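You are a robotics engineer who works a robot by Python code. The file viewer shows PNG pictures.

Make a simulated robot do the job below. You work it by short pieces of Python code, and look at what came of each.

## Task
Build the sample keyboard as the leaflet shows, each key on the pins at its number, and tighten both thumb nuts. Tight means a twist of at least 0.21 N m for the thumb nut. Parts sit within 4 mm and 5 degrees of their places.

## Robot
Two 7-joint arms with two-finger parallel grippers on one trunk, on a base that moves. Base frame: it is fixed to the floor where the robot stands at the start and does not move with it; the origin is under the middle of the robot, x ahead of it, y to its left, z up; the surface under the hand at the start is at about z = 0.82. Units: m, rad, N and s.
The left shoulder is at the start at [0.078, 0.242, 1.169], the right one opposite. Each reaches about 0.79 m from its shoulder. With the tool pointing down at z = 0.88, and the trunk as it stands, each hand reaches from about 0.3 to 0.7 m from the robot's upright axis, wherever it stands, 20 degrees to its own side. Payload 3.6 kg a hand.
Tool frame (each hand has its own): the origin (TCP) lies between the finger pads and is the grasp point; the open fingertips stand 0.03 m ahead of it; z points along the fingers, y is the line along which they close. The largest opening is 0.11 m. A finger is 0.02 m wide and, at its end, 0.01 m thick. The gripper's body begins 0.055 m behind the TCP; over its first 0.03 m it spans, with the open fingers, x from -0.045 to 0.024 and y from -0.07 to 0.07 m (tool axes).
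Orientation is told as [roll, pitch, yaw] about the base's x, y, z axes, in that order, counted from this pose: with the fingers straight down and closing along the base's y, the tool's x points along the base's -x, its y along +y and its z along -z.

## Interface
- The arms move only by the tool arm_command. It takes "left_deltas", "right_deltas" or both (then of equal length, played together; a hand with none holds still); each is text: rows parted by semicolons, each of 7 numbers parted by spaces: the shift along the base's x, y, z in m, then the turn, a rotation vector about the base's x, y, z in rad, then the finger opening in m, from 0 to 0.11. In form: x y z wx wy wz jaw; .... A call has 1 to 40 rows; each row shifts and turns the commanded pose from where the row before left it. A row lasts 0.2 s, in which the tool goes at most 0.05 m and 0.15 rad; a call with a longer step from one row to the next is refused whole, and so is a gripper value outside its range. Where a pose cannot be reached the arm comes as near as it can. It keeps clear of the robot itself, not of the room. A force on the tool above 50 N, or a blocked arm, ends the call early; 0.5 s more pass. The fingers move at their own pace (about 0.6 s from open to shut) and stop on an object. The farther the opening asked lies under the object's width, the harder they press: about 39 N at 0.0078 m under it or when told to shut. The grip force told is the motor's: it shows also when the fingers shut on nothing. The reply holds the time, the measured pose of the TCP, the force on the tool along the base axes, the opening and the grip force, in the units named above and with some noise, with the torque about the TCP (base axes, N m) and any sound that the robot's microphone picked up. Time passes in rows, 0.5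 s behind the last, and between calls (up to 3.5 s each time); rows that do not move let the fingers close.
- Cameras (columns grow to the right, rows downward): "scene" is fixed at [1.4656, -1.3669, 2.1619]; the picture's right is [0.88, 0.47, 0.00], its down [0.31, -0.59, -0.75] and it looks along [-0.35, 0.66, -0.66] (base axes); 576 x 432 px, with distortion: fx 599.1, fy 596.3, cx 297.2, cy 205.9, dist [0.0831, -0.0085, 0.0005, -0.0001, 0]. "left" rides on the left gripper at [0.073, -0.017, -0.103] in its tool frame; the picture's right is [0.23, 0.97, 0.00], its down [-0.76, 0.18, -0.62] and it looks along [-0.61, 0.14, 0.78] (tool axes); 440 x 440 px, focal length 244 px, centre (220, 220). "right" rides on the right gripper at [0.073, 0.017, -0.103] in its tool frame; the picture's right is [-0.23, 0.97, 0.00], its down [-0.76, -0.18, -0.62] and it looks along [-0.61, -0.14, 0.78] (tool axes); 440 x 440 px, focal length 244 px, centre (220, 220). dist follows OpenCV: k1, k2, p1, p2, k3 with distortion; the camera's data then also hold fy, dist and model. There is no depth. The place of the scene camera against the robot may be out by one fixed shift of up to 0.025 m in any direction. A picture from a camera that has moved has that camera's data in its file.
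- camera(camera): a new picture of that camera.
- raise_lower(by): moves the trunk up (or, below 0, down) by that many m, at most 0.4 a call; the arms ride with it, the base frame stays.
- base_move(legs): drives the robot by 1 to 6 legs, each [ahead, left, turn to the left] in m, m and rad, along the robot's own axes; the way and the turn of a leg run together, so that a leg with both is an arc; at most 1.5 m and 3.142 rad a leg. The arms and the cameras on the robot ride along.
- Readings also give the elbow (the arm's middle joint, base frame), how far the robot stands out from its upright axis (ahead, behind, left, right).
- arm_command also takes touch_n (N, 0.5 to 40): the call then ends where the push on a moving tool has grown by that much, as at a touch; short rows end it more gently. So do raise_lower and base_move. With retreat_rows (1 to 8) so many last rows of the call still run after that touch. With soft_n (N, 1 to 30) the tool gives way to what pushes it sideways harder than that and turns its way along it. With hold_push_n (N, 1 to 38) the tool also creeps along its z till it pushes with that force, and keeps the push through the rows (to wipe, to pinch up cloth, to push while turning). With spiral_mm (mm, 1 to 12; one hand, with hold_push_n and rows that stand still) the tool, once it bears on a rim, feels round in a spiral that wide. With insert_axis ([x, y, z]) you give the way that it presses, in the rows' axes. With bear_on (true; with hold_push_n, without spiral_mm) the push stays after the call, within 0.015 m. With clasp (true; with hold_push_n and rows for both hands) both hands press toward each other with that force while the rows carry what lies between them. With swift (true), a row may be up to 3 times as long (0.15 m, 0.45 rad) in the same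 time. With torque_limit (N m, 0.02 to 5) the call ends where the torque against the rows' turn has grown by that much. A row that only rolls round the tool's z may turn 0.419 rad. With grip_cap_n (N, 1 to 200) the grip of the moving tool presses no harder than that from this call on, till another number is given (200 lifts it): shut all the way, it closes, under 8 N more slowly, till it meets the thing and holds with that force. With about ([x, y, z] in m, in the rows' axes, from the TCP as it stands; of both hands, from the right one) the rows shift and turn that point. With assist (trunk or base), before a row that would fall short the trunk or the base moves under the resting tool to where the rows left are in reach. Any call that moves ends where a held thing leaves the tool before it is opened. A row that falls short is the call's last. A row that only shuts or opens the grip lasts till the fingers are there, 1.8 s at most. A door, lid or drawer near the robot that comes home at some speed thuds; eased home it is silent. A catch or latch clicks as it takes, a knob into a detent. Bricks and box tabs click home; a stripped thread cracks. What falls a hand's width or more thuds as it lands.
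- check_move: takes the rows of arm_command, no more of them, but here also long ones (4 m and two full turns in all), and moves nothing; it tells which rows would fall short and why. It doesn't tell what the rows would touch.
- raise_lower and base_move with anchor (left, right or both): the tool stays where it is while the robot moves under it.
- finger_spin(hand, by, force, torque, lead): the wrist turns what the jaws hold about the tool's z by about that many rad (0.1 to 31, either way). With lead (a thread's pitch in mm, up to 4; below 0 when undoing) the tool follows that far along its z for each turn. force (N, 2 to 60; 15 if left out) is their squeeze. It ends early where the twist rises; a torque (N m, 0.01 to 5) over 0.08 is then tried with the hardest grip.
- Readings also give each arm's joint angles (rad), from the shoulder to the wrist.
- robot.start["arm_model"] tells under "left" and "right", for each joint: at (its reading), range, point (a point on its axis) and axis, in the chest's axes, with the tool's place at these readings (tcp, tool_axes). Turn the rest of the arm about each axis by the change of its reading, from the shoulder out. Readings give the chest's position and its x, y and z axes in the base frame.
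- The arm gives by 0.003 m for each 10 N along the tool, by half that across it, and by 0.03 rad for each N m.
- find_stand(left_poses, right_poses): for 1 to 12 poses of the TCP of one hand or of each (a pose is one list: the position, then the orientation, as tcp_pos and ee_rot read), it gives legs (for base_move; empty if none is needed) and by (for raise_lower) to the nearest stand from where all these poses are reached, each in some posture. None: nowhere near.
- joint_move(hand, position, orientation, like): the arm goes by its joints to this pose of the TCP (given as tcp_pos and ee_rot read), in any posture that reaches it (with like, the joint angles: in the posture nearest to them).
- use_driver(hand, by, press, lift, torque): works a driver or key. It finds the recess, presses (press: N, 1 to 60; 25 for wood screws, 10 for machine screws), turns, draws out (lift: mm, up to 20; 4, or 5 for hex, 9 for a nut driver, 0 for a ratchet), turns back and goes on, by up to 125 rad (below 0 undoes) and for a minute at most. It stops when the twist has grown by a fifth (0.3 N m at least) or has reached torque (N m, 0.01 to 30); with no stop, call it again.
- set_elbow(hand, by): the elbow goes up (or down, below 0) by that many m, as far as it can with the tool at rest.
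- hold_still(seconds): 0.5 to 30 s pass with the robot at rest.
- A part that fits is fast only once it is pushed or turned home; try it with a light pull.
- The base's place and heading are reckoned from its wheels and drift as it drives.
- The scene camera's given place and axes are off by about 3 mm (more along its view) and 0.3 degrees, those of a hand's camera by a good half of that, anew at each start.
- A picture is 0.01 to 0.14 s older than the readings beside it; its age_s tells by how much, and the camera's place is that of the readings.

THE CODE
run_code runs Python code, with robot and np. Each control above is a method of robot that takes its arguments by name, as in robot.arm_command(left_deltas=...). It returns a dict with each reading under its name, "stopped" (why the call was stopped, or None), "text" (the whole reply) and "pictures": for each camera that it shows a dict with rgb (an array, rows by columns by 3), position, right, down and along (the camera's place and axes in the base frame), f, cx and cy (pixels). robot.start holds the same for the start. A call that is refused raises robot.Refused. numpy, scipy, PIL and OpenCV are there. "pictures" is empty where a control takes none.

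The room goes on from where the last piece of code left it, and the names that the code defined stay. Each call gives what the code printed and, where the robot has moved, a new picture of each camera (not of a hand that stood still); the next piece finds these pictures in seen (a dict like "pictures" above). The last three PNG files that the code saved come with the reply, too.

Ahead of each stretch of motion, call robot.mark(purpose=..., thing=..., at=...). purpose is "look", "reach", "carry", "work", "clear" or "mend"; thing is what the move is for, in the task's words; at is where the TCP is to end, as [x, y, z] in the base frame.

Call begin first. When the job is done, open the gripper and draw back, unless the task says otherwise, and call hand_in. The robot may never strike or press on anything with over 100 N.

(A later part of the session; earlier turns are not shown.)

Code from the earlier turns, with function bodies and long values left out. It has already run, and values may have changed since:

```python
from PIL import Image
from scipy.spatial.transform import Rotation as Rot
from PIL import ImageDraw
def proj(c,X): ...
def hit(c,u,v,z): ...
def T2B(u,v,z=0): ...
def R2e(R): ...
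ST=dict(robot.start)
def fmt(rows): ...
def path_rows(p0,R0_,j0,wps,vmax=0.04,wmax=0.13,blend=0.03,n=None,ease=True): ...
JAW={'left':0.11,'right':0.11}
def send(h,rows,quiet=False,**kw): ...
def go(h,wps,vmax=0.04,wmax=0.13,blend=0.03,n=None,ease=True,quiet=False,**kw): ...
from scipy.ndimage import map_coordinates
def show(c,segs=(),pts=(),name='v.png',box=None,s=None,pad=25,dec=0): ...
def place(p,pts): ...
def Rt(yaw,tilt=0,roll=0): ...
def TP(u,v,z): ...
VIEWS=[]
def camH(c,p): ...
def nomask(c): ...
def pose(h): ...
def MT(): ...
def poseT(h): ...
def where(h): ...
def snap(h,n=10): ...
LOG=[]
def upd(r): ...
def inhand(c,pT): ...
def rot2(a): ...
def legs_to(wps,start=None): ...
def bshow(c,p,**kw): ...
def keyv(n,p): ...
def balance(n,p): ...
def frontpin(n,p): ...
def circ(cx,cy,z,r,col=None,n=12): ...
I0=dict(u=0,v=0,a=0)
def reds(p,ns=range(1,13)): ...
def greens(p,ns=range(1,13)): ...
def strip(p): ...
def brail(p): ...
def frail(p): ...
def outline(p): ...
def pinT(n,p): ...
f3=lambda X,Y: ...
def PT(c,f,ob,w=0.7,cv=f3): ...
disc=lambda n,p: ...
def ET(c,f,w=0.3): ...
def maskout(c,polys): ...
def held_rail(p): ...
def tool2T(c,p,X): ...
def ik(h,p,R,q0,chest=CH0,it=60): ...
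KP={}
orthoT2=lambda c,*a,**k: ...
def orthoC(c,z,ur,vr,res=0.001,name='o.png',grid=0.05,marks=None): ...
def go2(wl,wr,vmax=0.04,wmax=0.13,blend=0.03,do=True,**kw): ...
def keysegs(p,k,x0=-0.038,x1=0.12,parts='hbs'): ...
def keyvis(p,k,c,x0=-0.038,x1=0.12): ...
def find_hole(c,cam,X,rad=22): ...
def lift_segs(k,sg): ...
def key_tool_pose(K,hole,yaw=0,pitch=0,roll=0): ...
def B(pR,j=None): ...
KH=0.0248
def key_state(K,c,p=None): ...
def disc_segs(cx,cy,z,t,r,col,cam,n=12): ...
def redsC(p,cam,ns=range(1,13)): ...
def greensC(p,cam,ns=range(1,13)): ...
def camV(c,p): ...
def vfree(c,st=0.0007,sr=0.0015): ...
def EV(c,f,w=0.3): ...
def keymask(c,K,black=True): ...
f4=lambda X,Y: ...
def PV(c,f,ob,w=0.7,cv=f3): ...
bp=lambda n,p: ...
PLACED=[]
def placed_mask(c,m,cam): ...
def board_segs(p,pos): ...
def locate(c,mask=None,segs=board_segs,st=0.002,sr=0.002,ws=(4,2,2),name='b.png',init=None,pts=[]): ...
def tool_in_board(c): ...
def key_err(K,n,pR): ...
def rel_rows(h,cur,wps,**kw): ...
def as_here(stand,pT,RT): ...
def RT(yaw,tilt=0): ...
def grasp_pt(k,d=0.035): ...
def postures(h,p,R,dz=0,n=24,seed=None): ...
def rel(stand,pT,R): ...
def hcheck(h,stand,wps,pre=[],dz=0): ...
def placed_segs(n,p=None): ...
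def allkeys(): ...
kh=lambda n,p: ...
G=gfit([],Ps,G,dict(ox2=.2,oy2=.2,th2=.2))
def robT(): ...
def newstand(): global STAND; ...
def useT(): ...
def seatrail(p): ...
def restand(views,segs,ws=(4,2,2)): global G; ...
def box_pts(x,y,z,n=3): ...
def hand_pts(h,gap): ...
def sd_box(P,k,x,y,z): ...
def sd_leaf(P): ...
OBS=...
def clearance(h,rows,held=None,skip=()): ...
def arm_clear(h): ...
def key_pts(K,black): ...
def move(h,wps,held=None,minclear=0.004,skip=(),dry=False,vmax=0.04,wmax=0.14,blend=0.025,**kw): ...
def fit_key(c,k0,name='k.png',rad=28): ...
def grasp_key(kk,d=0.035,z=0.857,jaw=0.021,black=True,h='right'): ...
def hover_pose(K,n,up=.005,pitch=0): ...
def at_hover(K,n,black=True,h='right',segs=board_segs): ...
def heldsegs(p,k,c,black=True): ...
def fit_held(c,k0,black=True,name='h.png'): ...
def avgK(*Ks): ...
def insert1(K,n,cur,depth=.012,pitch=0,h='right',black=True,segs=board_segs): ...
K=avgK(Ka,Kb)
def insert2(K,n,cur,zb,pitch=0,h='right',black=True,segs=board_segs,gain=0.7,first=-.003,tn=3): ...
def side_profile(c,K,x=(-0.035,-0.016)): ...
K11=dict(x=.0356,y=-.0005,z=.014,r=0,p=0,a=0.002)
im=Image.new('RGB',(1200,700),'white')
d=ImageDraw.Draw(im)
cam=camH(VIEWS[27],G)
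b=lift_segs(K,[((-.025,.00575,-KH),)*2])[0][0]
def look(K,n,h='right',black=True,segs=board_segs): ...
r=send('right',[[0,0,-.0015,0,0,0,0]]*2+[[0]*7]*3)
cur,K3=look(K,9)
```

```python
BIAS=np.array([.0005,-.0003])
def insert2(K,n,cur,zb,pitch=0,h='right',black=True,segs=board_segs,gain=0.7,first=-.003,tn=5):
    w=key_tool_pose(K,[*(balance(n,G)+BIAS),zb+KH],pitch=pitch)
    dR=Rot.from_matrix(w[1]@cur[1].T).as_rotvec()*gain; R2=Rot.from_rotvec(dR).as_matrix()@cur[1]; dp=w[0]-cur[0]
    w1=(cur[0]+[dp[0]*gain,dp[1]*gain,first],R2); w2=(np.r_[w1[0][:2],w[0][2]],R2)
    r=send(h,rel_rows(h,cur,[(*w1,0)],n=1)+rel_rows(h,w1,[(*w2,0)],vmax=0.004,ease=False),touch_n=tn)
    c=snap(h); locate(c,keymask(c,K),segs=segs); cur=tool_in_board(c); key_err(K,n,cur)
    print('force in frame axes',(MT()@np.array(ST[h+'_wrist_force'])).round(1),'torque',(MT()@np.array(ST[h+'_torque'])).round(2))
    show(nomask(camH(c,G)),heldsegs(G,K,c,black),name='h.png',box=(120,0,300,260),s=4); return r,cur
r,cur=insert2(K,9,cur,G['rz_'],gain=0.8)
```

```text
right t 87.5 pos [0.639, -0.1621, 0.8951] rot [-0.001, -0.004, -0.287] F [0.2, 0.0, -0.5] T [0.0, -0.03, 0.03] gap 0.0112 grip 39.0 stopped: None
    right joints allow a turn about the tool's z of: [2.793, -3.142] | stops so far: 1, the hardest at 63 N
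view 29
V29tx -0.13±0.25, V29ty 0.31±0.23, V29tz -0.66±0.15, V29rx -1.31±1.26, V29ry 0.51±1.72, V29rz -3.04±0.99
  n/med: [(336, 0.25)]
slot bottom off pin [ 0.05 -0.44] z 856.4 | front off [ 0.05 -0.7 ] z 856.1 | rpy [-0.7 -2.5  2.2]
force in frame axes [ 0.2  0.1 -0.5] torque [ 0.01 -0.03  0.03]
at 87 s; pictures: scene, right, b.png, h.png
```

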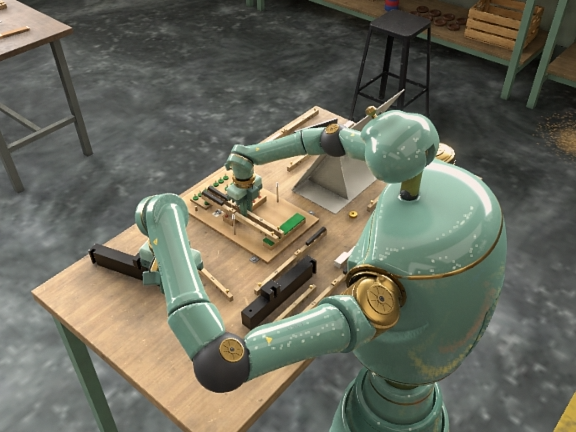

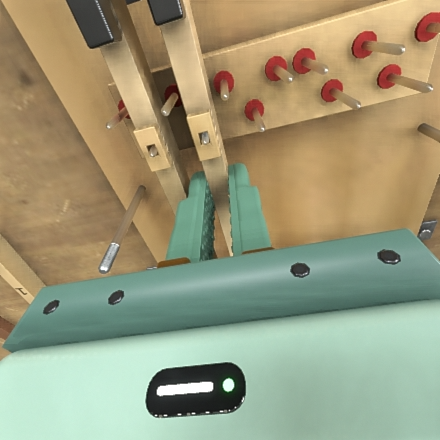

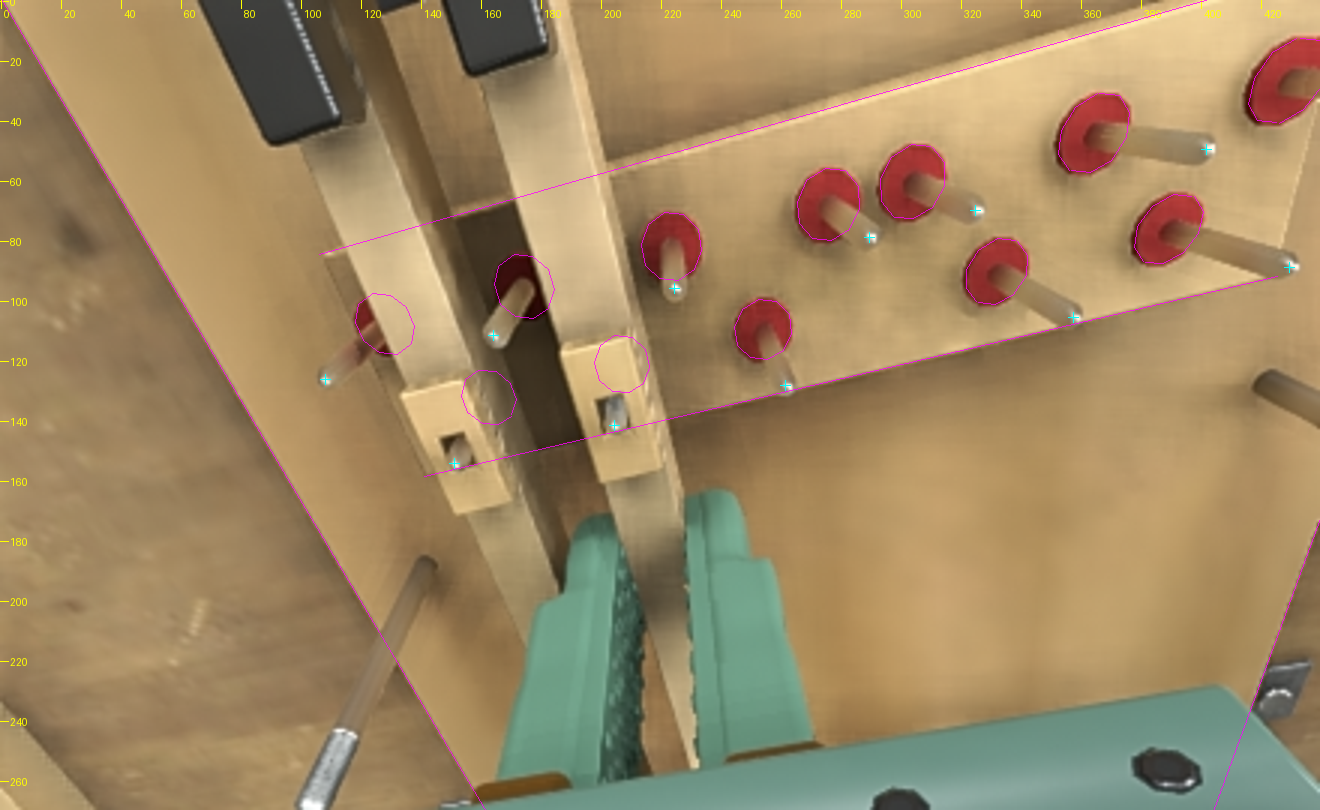

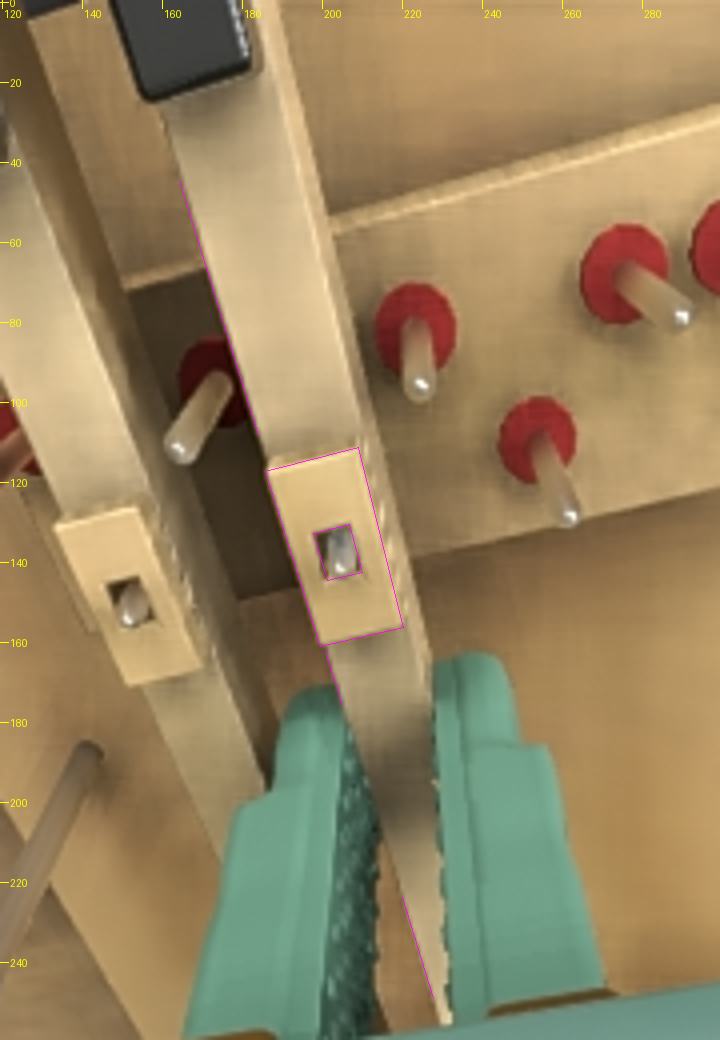

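```python
def release(h='right',jaw=0.017,thing=''):
    p,_=poseT(h); robot.mark(purpose='clear',thing=thing,at=TP(p[0],p[1],p[2]+.04).tolist())
    send(h,[[0,0,0,0,0,0,jaw]],quiet=True); print('gap',ST[h+'_finger_gap'],'F',ST[h+'_wrist_force']); return p
p=release(thing='black key 9'); PLACED.append(9)
name='Be'; k=KP[name]; gp=grasp_pt(name)
robot.mark(purpose='reach',thing='black key',at=TP(gp[0],gp[1],.857).tolist())
r=move('right',[(TP(p[0],p[1],.945),None,.017),(TP(.33,-.02,.975),Rt(-.25),.024),(TP(.52,.08,.96),Rt(-1.1),.028),(TP(.62,.27,.92),Rt(k['a']),.028),(TP(gp[0],gp[1],.897),None,.028),(TP(gp[0],gp[1],.888),None,.028)],skip=('pins',),blend=.015)
if r: where('right'); c=snap('right'); kk=fit_key(c,k)
```

```text
gap 0.0172 F [-0.6, 0.8, -0.3]
19 rows: every row is in reach
clear(mm,row): {'hand-leaf': (48, 8), 'hand-studR': (32, 1)}
right t 92.5 pos [1.1567, 0.0226, 0.8878] rot [-0.004, -0.001, -1.866] F [0.0, 0.2, 0.2] T [0.01, 0.0, -0.02] gap 0.0281 grip 0.1 stopped: None
    right joints allow a turn about the tool's z of: [1.571, -5.934] | stops so far: 1, the hardest at 63 N
elbow [0.87 0.39 1.28] arm axis to leaflet 0.287 q [1.328, 2.19, -2.21, 2.388, -2.461, 0.962, 1.976]
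right T pos [692.7 287.4 889. ] rpy [   -6.2     0.2 -1579.8]
view 30
k_u 688.56±0.13, k_v 323.67±0.20, k_a -1569.34±1.17, dz -0.33±0.74
  n/med: [(151, 0.13)]
key moved by [-5.1  4. ] 0.015
at 93 s; pictures: scene, right, k.png
```

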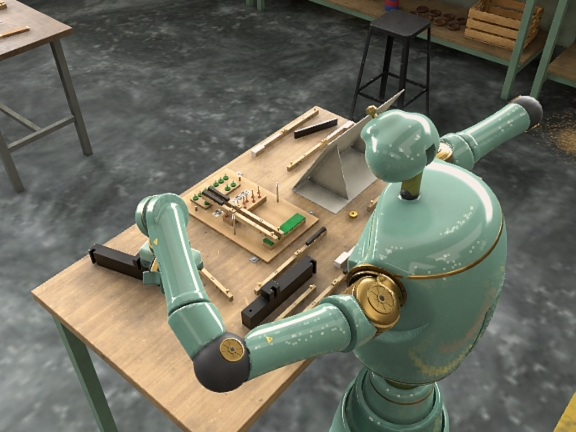

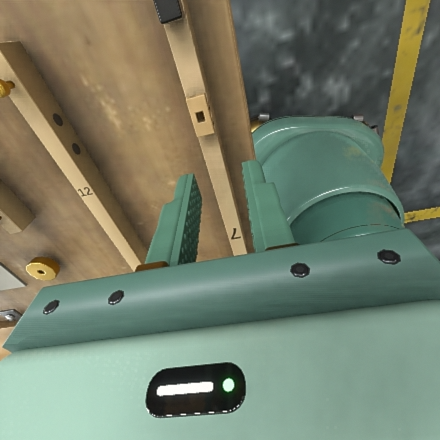

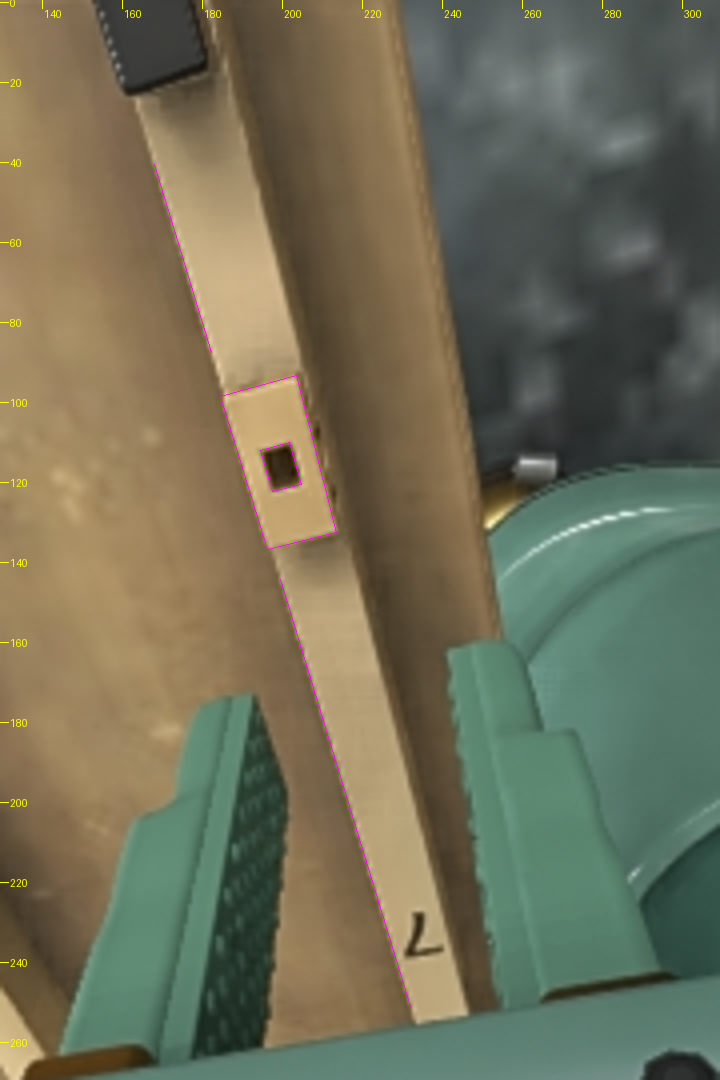

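```python
def move(h,wps,held=None,minclear=0.004,skip=(),dry=False,vmax=0.04,wmax=0.14,blend=0.025,soft=0,**kw):
    p,R=pose(h)
    if soft:
        last=wps[-1]; wps=wps[:-1]+[(last[0]+[0,0,soft],last[1],last[2])]
    rows=path_rows(p,R,JAW[h],wps,vmax,wmax,blend)
    if soft: rows+=[[0,0,-soft*f,0,0,0,rows[-1][6]] for f in(.5,.3,.2)]
    t=robot.check_move(**{h+'_deltas':fmt(rows[:40])})['text']; print(len(rows),'rows:',t[:250]); d=clearance(h,rows,held,skip)
    if dry or 'every row' not in t or d<minclear: print('NOT MOVED'); return None
    r=send(h,rows,**kw); arm_clear(h); return r
def grasp_key(kk,d=0.035,z=0.857,jaw=0.021,black=True,h='right'):
    gp=place(kk,[(d,0,0)])[0]
    r=go(h,[(TP(gp[0],gp[1],.874),Rt(kk['a']),jaw),(TP(gp[0],gp[1],z),None,jaw)],vmax=0.008,blend=0.002,ease=False,touch_n=5)
    where(h)
    if r['stopped']: return None
    send(h,[[0,0,0,0,0,0,0.0]]); c=snap(h); pg,Rg=poseT(h)
    e=R2e(Rot.from_euler('z',-kk['a']).as_matrix()@Rg)
    return fit_held(c,dict(x=d,y=-.0005,z=pg[2]-G['kbz']+.0005,r=0,p=-e[1],a=0),black,name='a.png')
def hover_pose(K,n,up=.004,pitch=0): return key_tool_pose(K,[*(balance(n,G)+BIAS),G['pz']+up+KH],pitch=pitch)
G['kw']=.0118
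n=7
K=grasp_key(kk)
if K:
    hv=hover_pose(K,n); pg,_=poseT('right')
    robot.mark(purpose='carry',thing='black key 7',at=T2B(*(hv[0]-[0,0,.036])).tolist())
    r=move('right',[(TP(pg[0],pg[1],.895),None,0),(TP(.59,.24,.93),None,0),(TP(.52,.0,.965),None,0),(TP(.32,-.02,.975),Rt(-.15),0),(TP(*hv[0][:2],.965),B(hv)[1],0),B(hv,0)],held=key_pts(K,True),skip=('pins',),soft=.012,blend=.018)
    if r: cur,K2=at_hover(K,n)
```

```text
right t 94.2 pos [1.1527, 0.0239, 0.8575] rot [0.004, 0.003, -1.855] F [0.3, 0.1, -1.3] T [0.0, 0.02, 0.03] gap 0.0212 grip 0.1 stopped: None
    right joints allow a turn about the tool's z of: [1.571, -5.934] | stops so far: 1, the hardest at 63 N
right T pos [689.2 288.4 857.2] rpy [    4.8     5.3 -1571.3]
right t 94.8 pos [1.1526, 0.0239, 0.8572] rot [0.006, 0.003, -1.855] F [-0.9, 0.0, -0.8] T [0.02, 0.0, -0.03] gap 0.0111 grip 38.9 stopped: None
    right joints allow a turn about the tool's z of: [1.571, -5.934] | stops so far: 1, the hardest at 63 N
view 31
h_x 35.35±0.13, h_y -0.60±0.07, h_z 13.80±0.35, h_a 3.18±1.44, h_e 0.02±0.07
  n/med: [(141, 0.07)]
27 rows: every row is in reach
clear(mm,row): {'hand-C2': (47, 11), 'held-leaf': (25, 13), 'held-C2': (11, 8), 'held-studL': (18, 17)}
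right t 100.5 pos [0.6487, -0.1369, 0.9281] rot [-0.003, 0.0, -0.292] F [0.7, 0.8, -1.3] T [0.0, 0.0, 0.01] gap 0.0111 grip 39.1 stopped: None
    right joints allow a turn about the tool's z of: [2.793, -3.142] | stops so far: 1, the hardest at 63 N
elbow [0.48 0.14 1.21] arm axis to leaflet 0.13 q [1.574, 0.531, -1.874, 0.965, -1.855, 1.461, 0.276]
right T pos [251.2  -9.7 928.3] rpy [-1.9  1.3 -6.3]
view 32
h_x 35.35±0.13, h_y -0.28±0.08, h_z 13.87±0.36, h_a 4.09±1.46, h_e 0.03±0.08
  n/med: [(133, 0.15)]
V32tx 1.11±0.30, V32ty 0.96±0.27, V32tz -0.57±0.21, V32rx -0.88±1.27, V32ry -0.09±1.67, V32rz -1.45±1.16
  n/med: [(268, 0.21)]
slot bottom off pin [ 0.69 -0.95] z 889.2 | front off [ 0.69 -0.4 ] z 888.7 | rpy [-2.8 -4.2 -4.6]
at 101 s; pictures: scene, right, a.png, h.png, b.png
```

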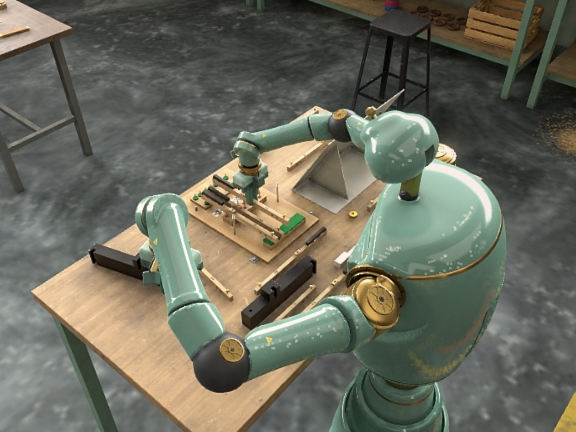

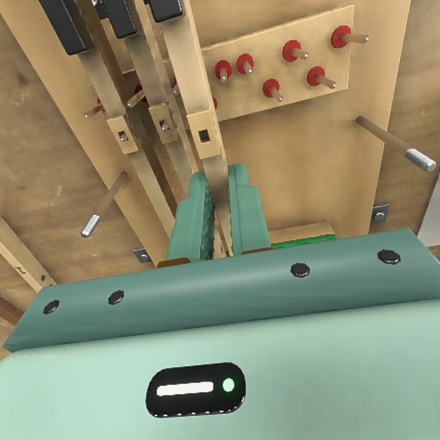

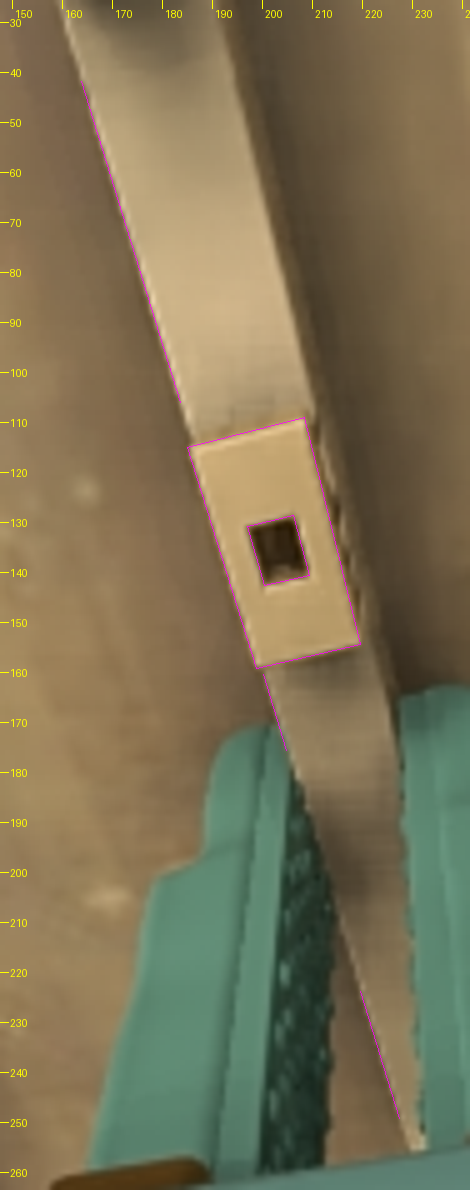

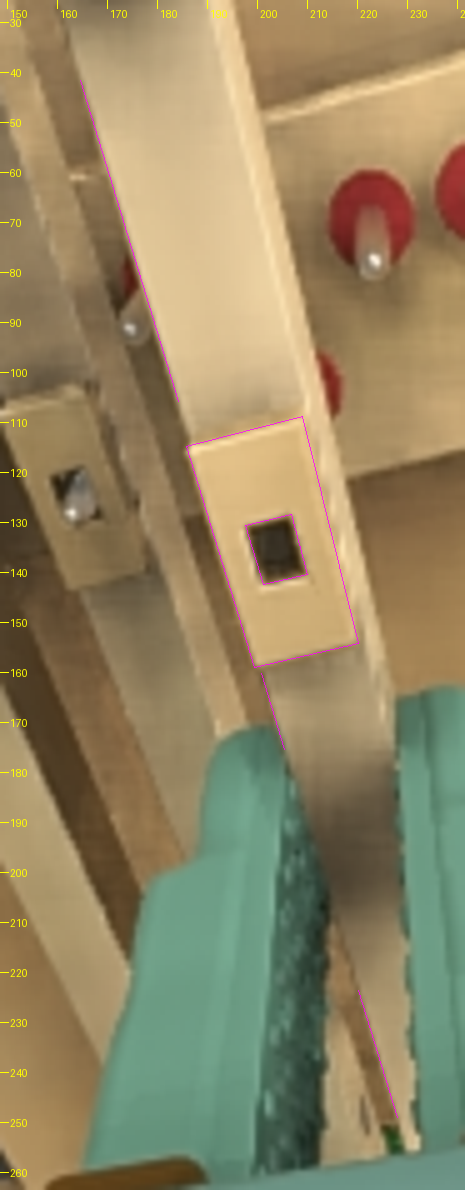

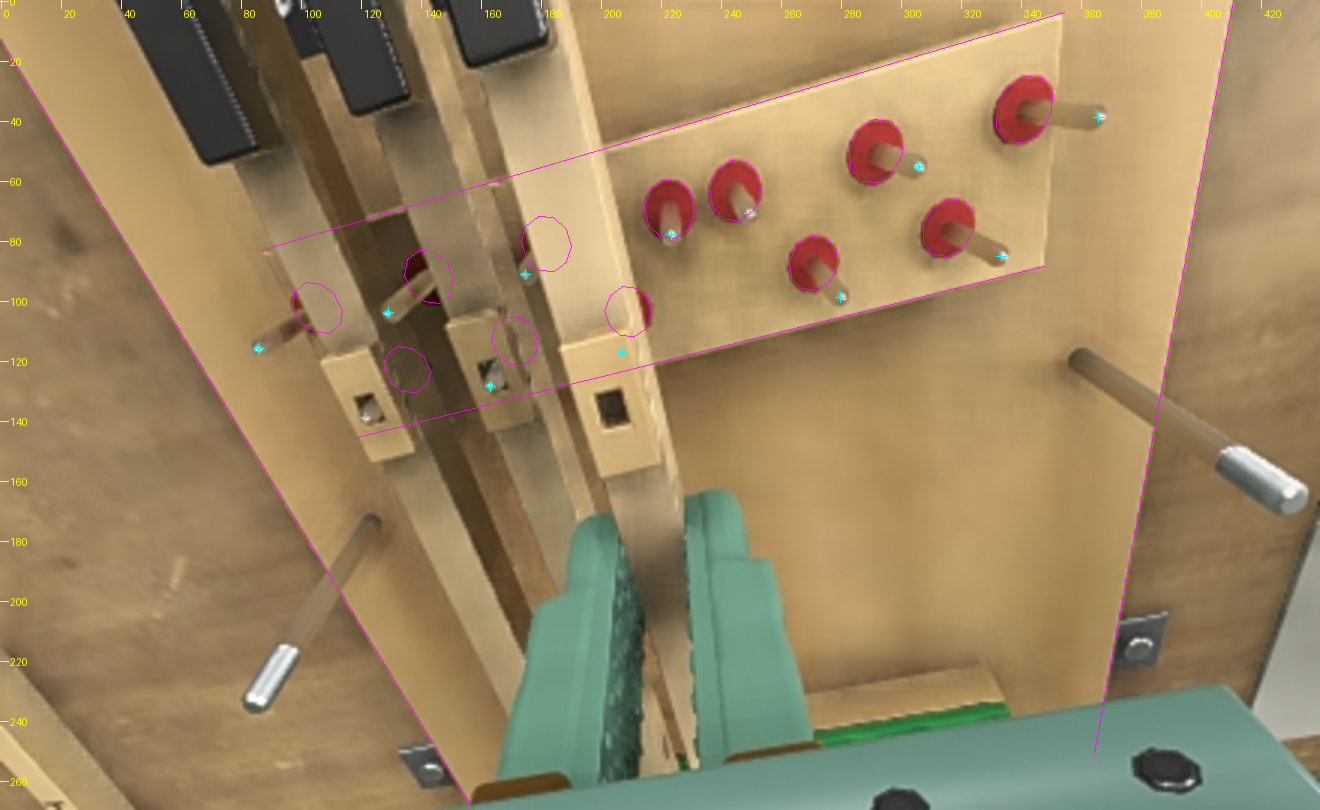

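```python
K=avgK(K,K2,K2); key_err(K,n,cur)
r,cur=insert2(K,n,cur,.873,gain=0.7,first=-.001,tn=7)
if not r['stopped']: r,cur=insert2(K,n,cur,G['rz_'],gain=0.6,tn=4)
```

```text
slot bottom off pin [ 0.69 -0.73] z 889.2 | front off [ 0.69 -0.25] z 888.7 | rpy [-2.8 -4.2 -4. ]
right t 102.5 pos [0.6488, -0.1362, 0.913] rot [-0.003, 0.002, -0.292] F [0.0, -0.3, -1.2] T [0.0, -0.03, 0.0] gap 0.0111 grip 39.2 stopped: None
    right joints allow a turn about the tool's z of: [2.793, -3.316] | stops so far: 1, the hardest at 63 N
view 33
V33tx 0.37±0.28, V33ty 1.61±0.24, V33tz -0.49±0.20, V33rx -1.11±1.21, V33ry -0.05±1.69, V33rz -2.75±1.21
  n/med: [(270, 0.25)]
slot bottom off pin [0.98 0.03] z 873.2 | front off [0.99 0.35] z 872.7 | rpy [-3.5 -4.3 -2.7]
force in frame axes [ 0.1 -0.3 -1.2] torque [ 0.01 -0.03  0.  ]
right t 103.9 pos [0.6498, -0.1363, 0.8959] rot [0.003, 0.008, -0.287] F [-0.1, -1.3, -0.8] T [0.0, 0.03, 0.04] gap 0.0111 grip 38.9 stopped: None
    right joints allow a turn about the tool's z of: [2.793, -3.142] | stops so far: 1, the hardest at 63 N
view 34
V34tx 1.66±0.25, V34ty 0.29±0.21, V34tz -0.35±0.18, V34rx -0.71±1.14, V34ry -0.83±1.70, V34rz -2.58±1.13
  n/med: [(284, 0.26)]
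slot bottom off pin [0.83 0.21] z 856.9 | front off [0.84 0.08] z 857.2 | rpy [2.5 3.  1.1]
force in frame axes [ 0.3 -1.3 -0.8] torque [-0.01  0.03  0.04]
at 104 s; pictures: scene, right, b.png, h.png
```

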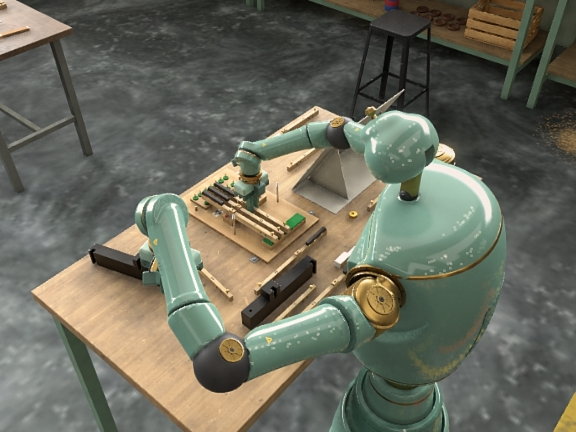

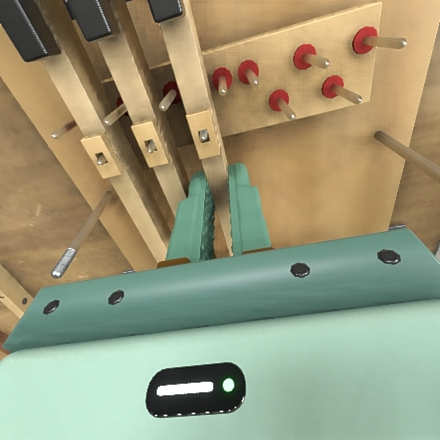

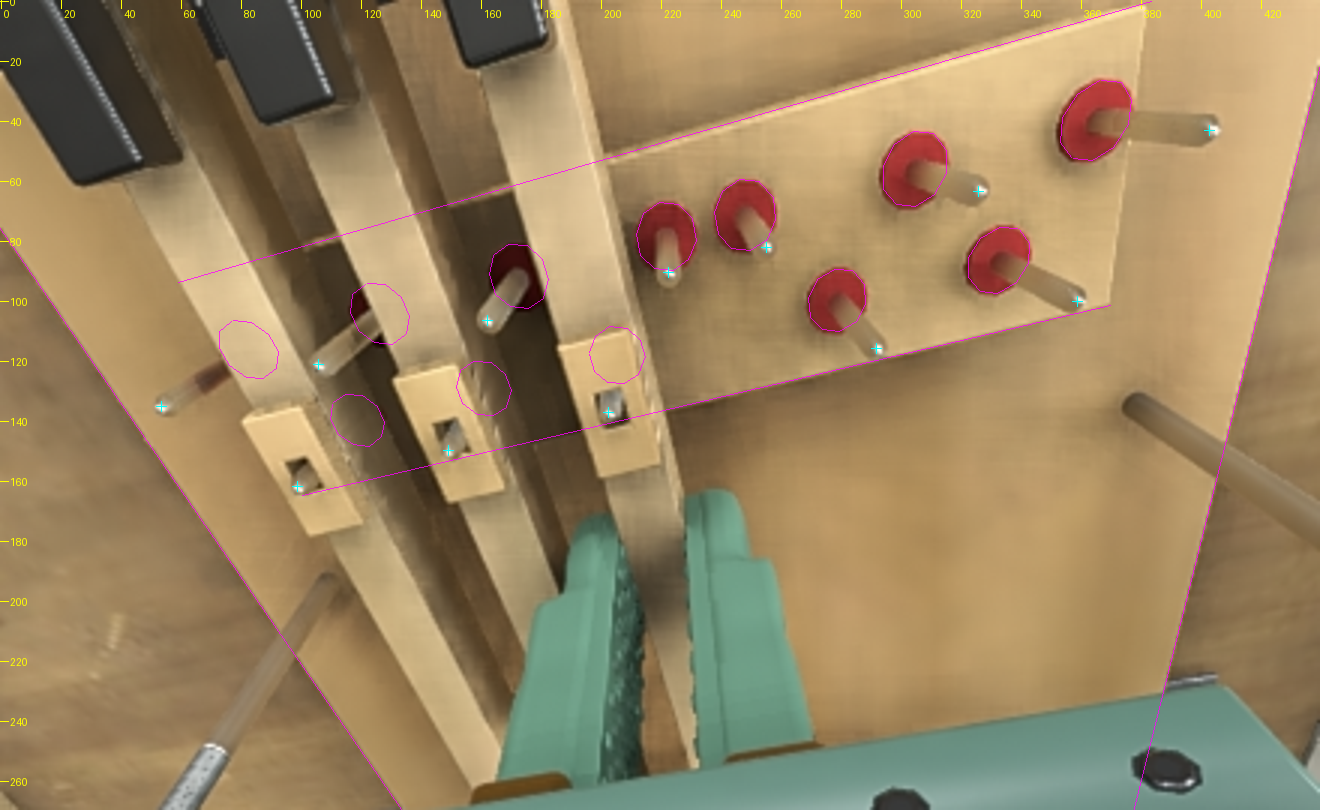

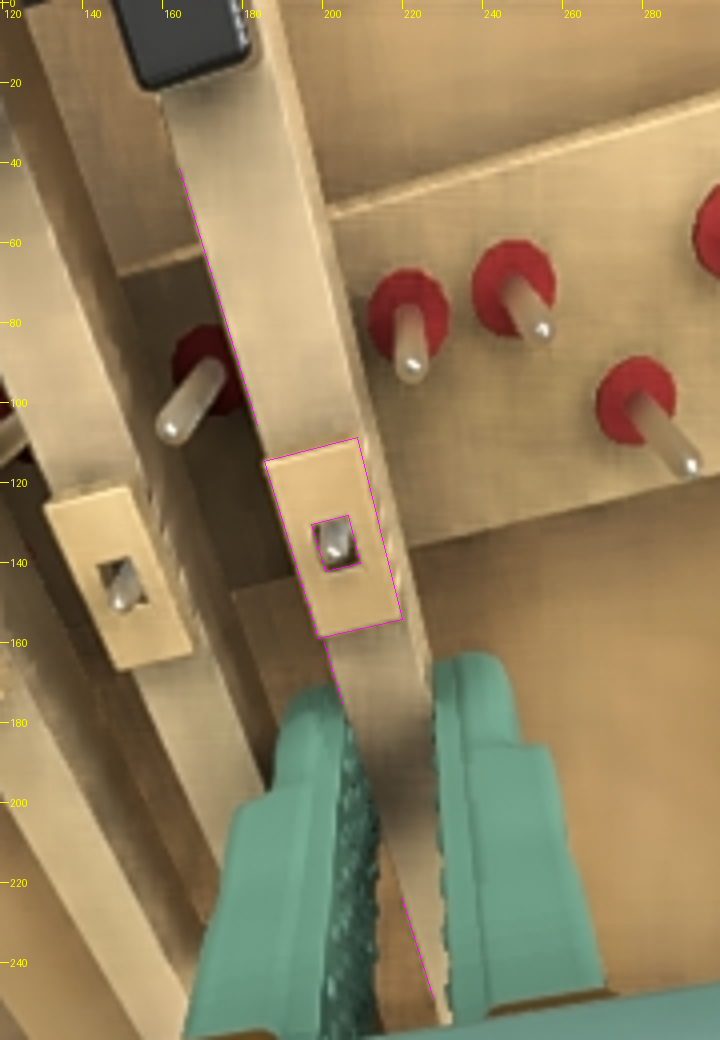

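```python
p=release(thing='black key 7'); PLACED.append(7)
OBS['keys']=(I0,(.025,.408),(-.082,.082),(.82,.889))
name='B4'; k=KP[name]; gp=grasp_pt(name)
robot.mark(purpose='reach',thing='black key 4',at=TP(gp[0],gp[1],.857).tolist())
r=move('right',[(TP(p[0],p[1],.95),None,.017),(TP(.36,-.04,.965),Rt(-.7),.024),(TP(gp[0],gp[1],.945),Rt(k['a']),.028),(TP(gp[0],gp[1],.888),None,.028)],skip=('pins','keys'),blend=.015)
if r: where('right'); c=snap('right'); kk=fit_key(c,k)
```

```text
gap 0.0173 F [0.0, -0.8, 0.0]
15 rows: every row is in reach
clear(mm,row): {'hand-C2': (11, 15)}
right t 108.3 pos [0.8385, -0.2692, 0.8882] rot [-0.002, 0.0, -1.851] F [0.4, 0.6, 0.5] T [0.0, 0.0, 0.01] gap 0.0284 grip 0.0 stopped: None
    right joints allow a turn about the tool's z of: [0.698, -5.934] | stops so far: 1, the hardest at 63 N
elbow [0.5  0.19 1.17] arm axis to leaflet 0.122 q [1.386, 0.686, -1.772, 1.909, -2.37, 1.539, 2.681]
right T pos [471.2 -81.5 889.1] rpy [   -1.6     1.2 -1565.8]
view 35
k_u 468.38±0.12, k_v -45.13±0.21, k_a -1559.13±1.15, dz -0.28±0.73
  n/med: [(151, 0.07)]
key moved by [-1.9 -0.1] 0.006
at 108 s; pictures: scene, right, k.png
```

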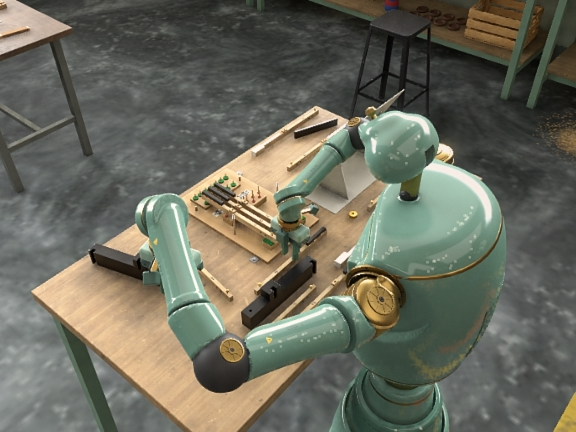

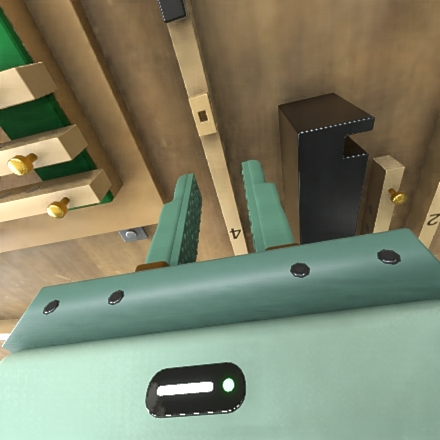

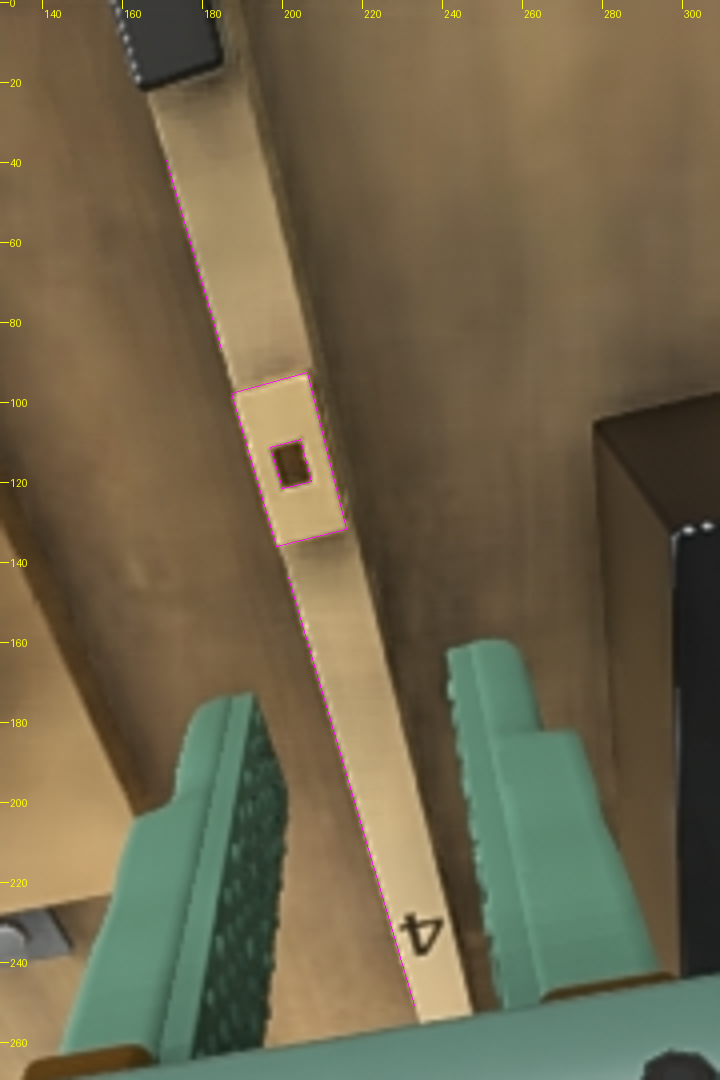

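```python
n=4
K=grasp_key(kk); arm_clear('right')
if K:
    hv=hover_pose(K,n); pg,_=poseT('right')
    robot.mark(purpose='carry',thing='black key 4',at=T2B(*(hv[0]-[0,0,.036])).tolist())
    r=move('right',[(TP(pg[0],pg[1],.945),None,0),(TP(.44,-.05,.972),Rt(-1.3),0),(TP(.30,.01,.975),Rt(-.15),0),(TP(*hv[0][:2],.965),B(hv)[1],0),B(hv,0)],held=key_pts(K,True),skip=('pins','keys'),soft=.012,blend=.018)
    if r: cur,K2=at_hover(K,n)
```

```text
right t 110.0 pos [0.8375, -0.2664, 0.8571] rot [-0.002, 0.0, -1.851] F [-0.1, 1.0, 0.4] T [0.01, 0.03, -0.02] gap 0.0219 grip 0.1 stopped: None
    right joints allow a turn about the tool's z of: [0.698, -5.934] | stops so far: 1, the hardest at 63 N
right T pos [468.3 -80.4 856.2] rpy [   -1.      1.  -1568.4]
right t 110.6 pos [0.836, -0.2671, 0.8565] rot [-0.002, 0.0, -1.844] F [0.1, -0.6, 0.4] T [0.0, 0.03, -0.01] gap 0.011 grip 39.2 stopped: None
    right joints allow a turn about the tool's z of: [0.698, -5.934] | stops so far: 1, the hardest at 63 N
view 36
h_x 34.52±0.13, h_y -0.71±0.07, h_z 13.65±0.35, h_a 2.14±1.46, h_e 0.01±0.08
  n/med: [(139, 0.08)]
elbow [0.51 0.19 1.15] arm axis to leaflet 0.116 q [1.319, 0.663, -1.78, 1.833, -2.396, 1.478, 2.667]
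19 rows: every row is in reach
clear(mm,row): {'hand-C2': (21, 1), 'hand-studL': (39, 19), 'held-C2': (40, 1), 'held-studL': (21, 9)}
right t 114.9 pos [0.6606, -0.0964, 0.9271] rot [0.002, 0.0, -0.292] F [0.9, 0.3, -1.8] T [-0.02, 0.04, 0.0] gap 0.011 grip 39.2 stopped: None
    right joints allow a turn about the tool's z of: [2.793, -3.142] | stops so far: 1, the hardest at 63 N
elbow [0.49 0.17 1.21] arm axis to leaflet 0.114 q [1.569, 0.618, -1.887, 0.993, -1.845, 1.44, 0.227]
right T pos [251.   32.4 926.9] rpy [ 0.7  2.2 -5.7]
view 37
h_x 34.53±0.13, h_y -0.36±0.08, h_z 13.68±0.35, h_a 2.87±1.52, h_e -0.05±0.08
  n/med: [(134, 0.13)]
V37tx 0.60±0.31, V37ty 0.52±0.30, V37tz -0.34±0.28, V37rx -0.67±1.41, V37ry -0.09±1.78, V37rz -1.78±1.32
  n/med: [(180, 0.19)]
slot bottom off pin [ 0.55 -0.63] z 888.2 | front off [0.55 0.02] z 888.6 | rpy [ 0.1  2.9 -5.3]
at 115 s; pictures: scene, right, a.png, h.png, b.png
```

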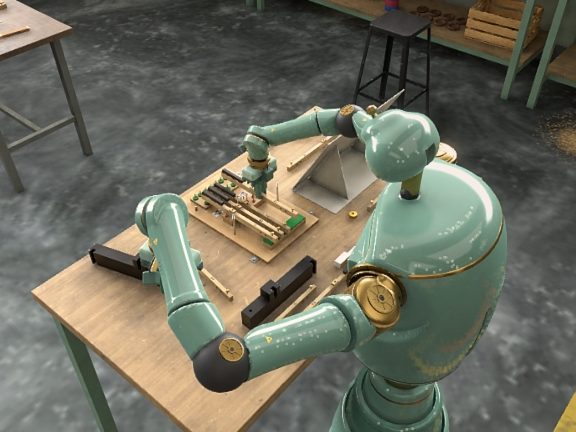

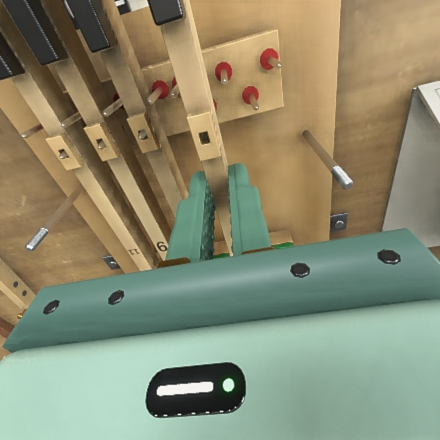

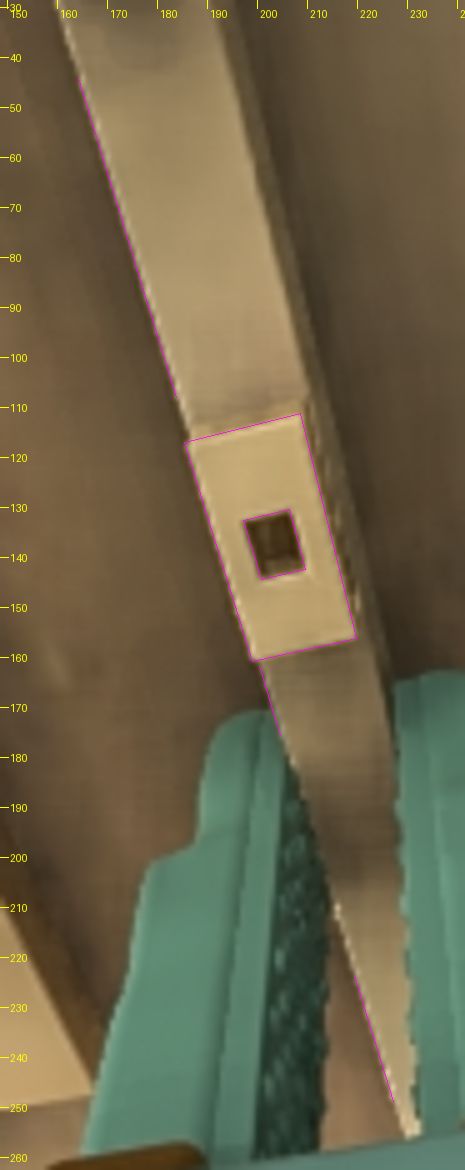

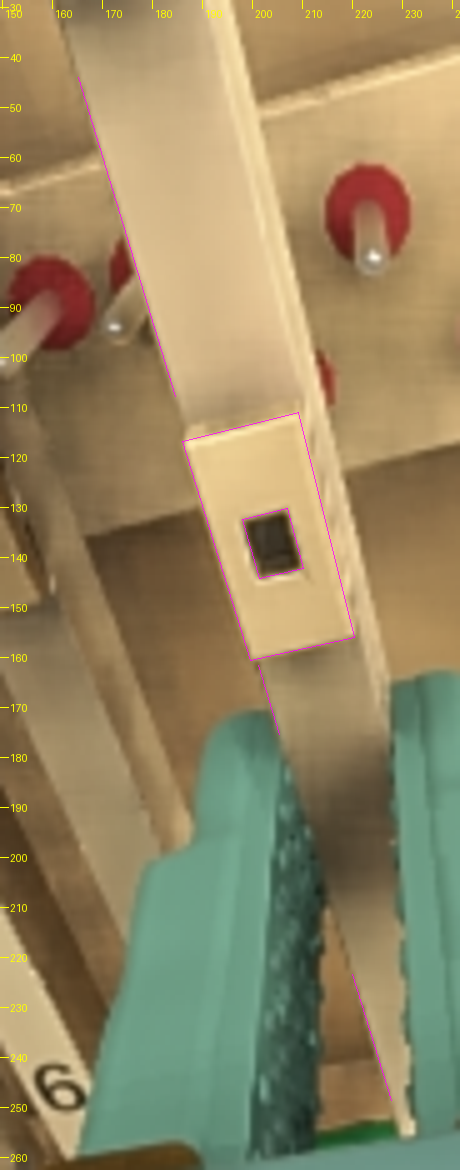

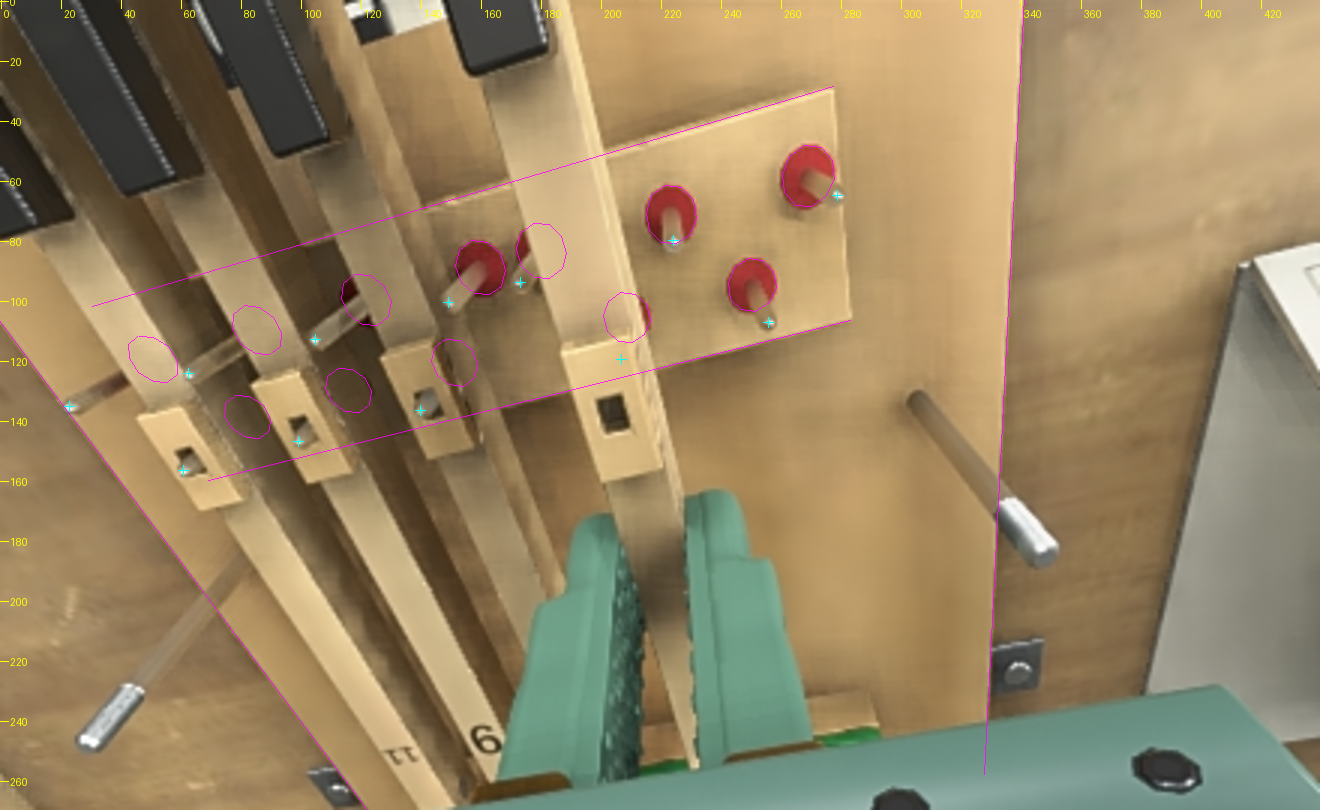

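```python
K=avgK(K,K2,K2); key_err(K,n,cur)
r,cur=insert2(K,n,cur,.873,gain=0.6,first=-.001,tn=7)
if not r['stopped']: r,cur=insert2(K,n,cur,G['rz_'],gain=0.6,tn=4)
bot,fr=key_err(K,n,cur); arm_clear('right')
if bot[2]<.8575 and not r['stopped']:
    p=release(thing='black key 4'); PLACED.append(4)
    name='Bc'; k=KP[name]; gp=grasp_pt(name)
    robot.mark(purpose='reach',thing='black key 2',at=TP(gp[0],gp[1],.857).tolist())
    r=move('right',[(TP(p[0],p[1],.95),None,.017),(TP(.40,-.03,.97),Rt(-.7),.024),(TP(.56,-.08,.94),Rt(-1.45),.026),(TP(gp[0]-.01,gp[1],.915),Rt(k['a']),.026),(TP(gp[0],gp[1],.888),None,.026)],skip=('pins','keys'),blend=.015)
    if r: where('right'); c=snap('right'); kk=fit_key(c,k)
```

```text
slot bottom off pin [ 0.55 -0.4 ] z 888.2 | front off [0.55 0.18] z 888.6 | rpy [ 0.1  2.9 -4.8]
right t 116.2 pos [0.6609, -0.0978, 0.9123] rot [0.002, 0.001, -0.294] F [-0.5, -0.4, -1.1] T [-0.02, 0.0, -0.02] gap 0.011 grip 39.0 stopped: None
    right joints allow a turn about the tool's z of: [2.793, -3.142] | stops so far: 1, the hardest at 63 N
view 38
V38tx 2.30±0.29, V38ty 1.20±0.26, V38tz -0.14±0.26, V38rx -0.31±1.35, V38ry -0.34±1.81, V38rz -1.23±1.34
  n/med: [(180, 0.18)]
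slot bottom off pin [ 1.56 -0.13] z 873.3 | front off [1.56 0.58] z 873.6 | rpy [ 0.6  1.9 -5.8]
force in frame axes [-0.4 -0.5 -1.1] torque [-0.02 -0.01 -0.02]
right t 117.7 pos [0.66, -0.0957, 0.8954] rot [0.003, -0.007, -0.287] F [-0.4, -1.3, 0.4] T [-0.01, 0.0, 0.04] gap 0.011 grip 38.4 stopped: None
    right joints allow a turn about the tool's z of: [2.793, -3.142] | stops so far: 1, the hardest at 63 N
view 39
V39tx 0.86±0.26, V39ty -0.37±0.23, V39tz 0.24±0.24, V39rx -1.24±1.35, V39ry -0.43±1.83, V39rz -2.36±1.34
  n/med: [(189, 0.21)]
slot bottom off pin [0.76 0.03] z 856.0 | front off [ 0.76 -0.17] z 855.7 | rpy [ 3.8 -2.9  1.6]
force in frame axes [-0.  -1.4  0.4] torque [-0.01 -0.    0.04]
slot bottom off pin [0.76 0.03] z 856.0 | front off [ 0.76 -0.17] z 855.7 | rpy [ 3.8 -2.9  1.6]
elbow [0.49 0.16 1.19] arm axis to leaflet 0.101 q [1.497, 0.574, -1.876, 0.906, -1.831, 1.393, 0.199]
gap 0.0172 F [0.7, -0.7, 0.4]
16 rows: every row is in reach
clear(mm,row): {'hand-C2': (8, 13), 'hand-studL': (35, 1)}
right t 122.1 pos [0.9844, -0.3357, 0.8875] rot [-0.001, -0.001, -1.868] F [0.1, -0.4, -0.3] T [-0.01, -0.01, -0.01] gap 0.025 grip 0.1 stopped: None
    right joints allow a turn about the tool's z of: [0.0, -6.283] | stops so far: 1, the hardest at 63 N
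elbow [0.52 0.16 1.1 ] arm axis to leaflet 0.12 q [1.134, 0.562, -1.724, 2.297, -2.808, 1.89, 3.019]
right T pos [ 630.2 -104.   889. ] rpy [   -0.8     0.  -1581.9]
view 40
k_u 627.23±0.12, k_v -66.12±0.20, k_a -1567.62±1.12, dz -0.19±0.73
  n/med: [(154, 0.07)]
key moved by [-2.2  0.7] 0.013
at 122 s; pictures: scene, right, b.png, h.png, k.png
```

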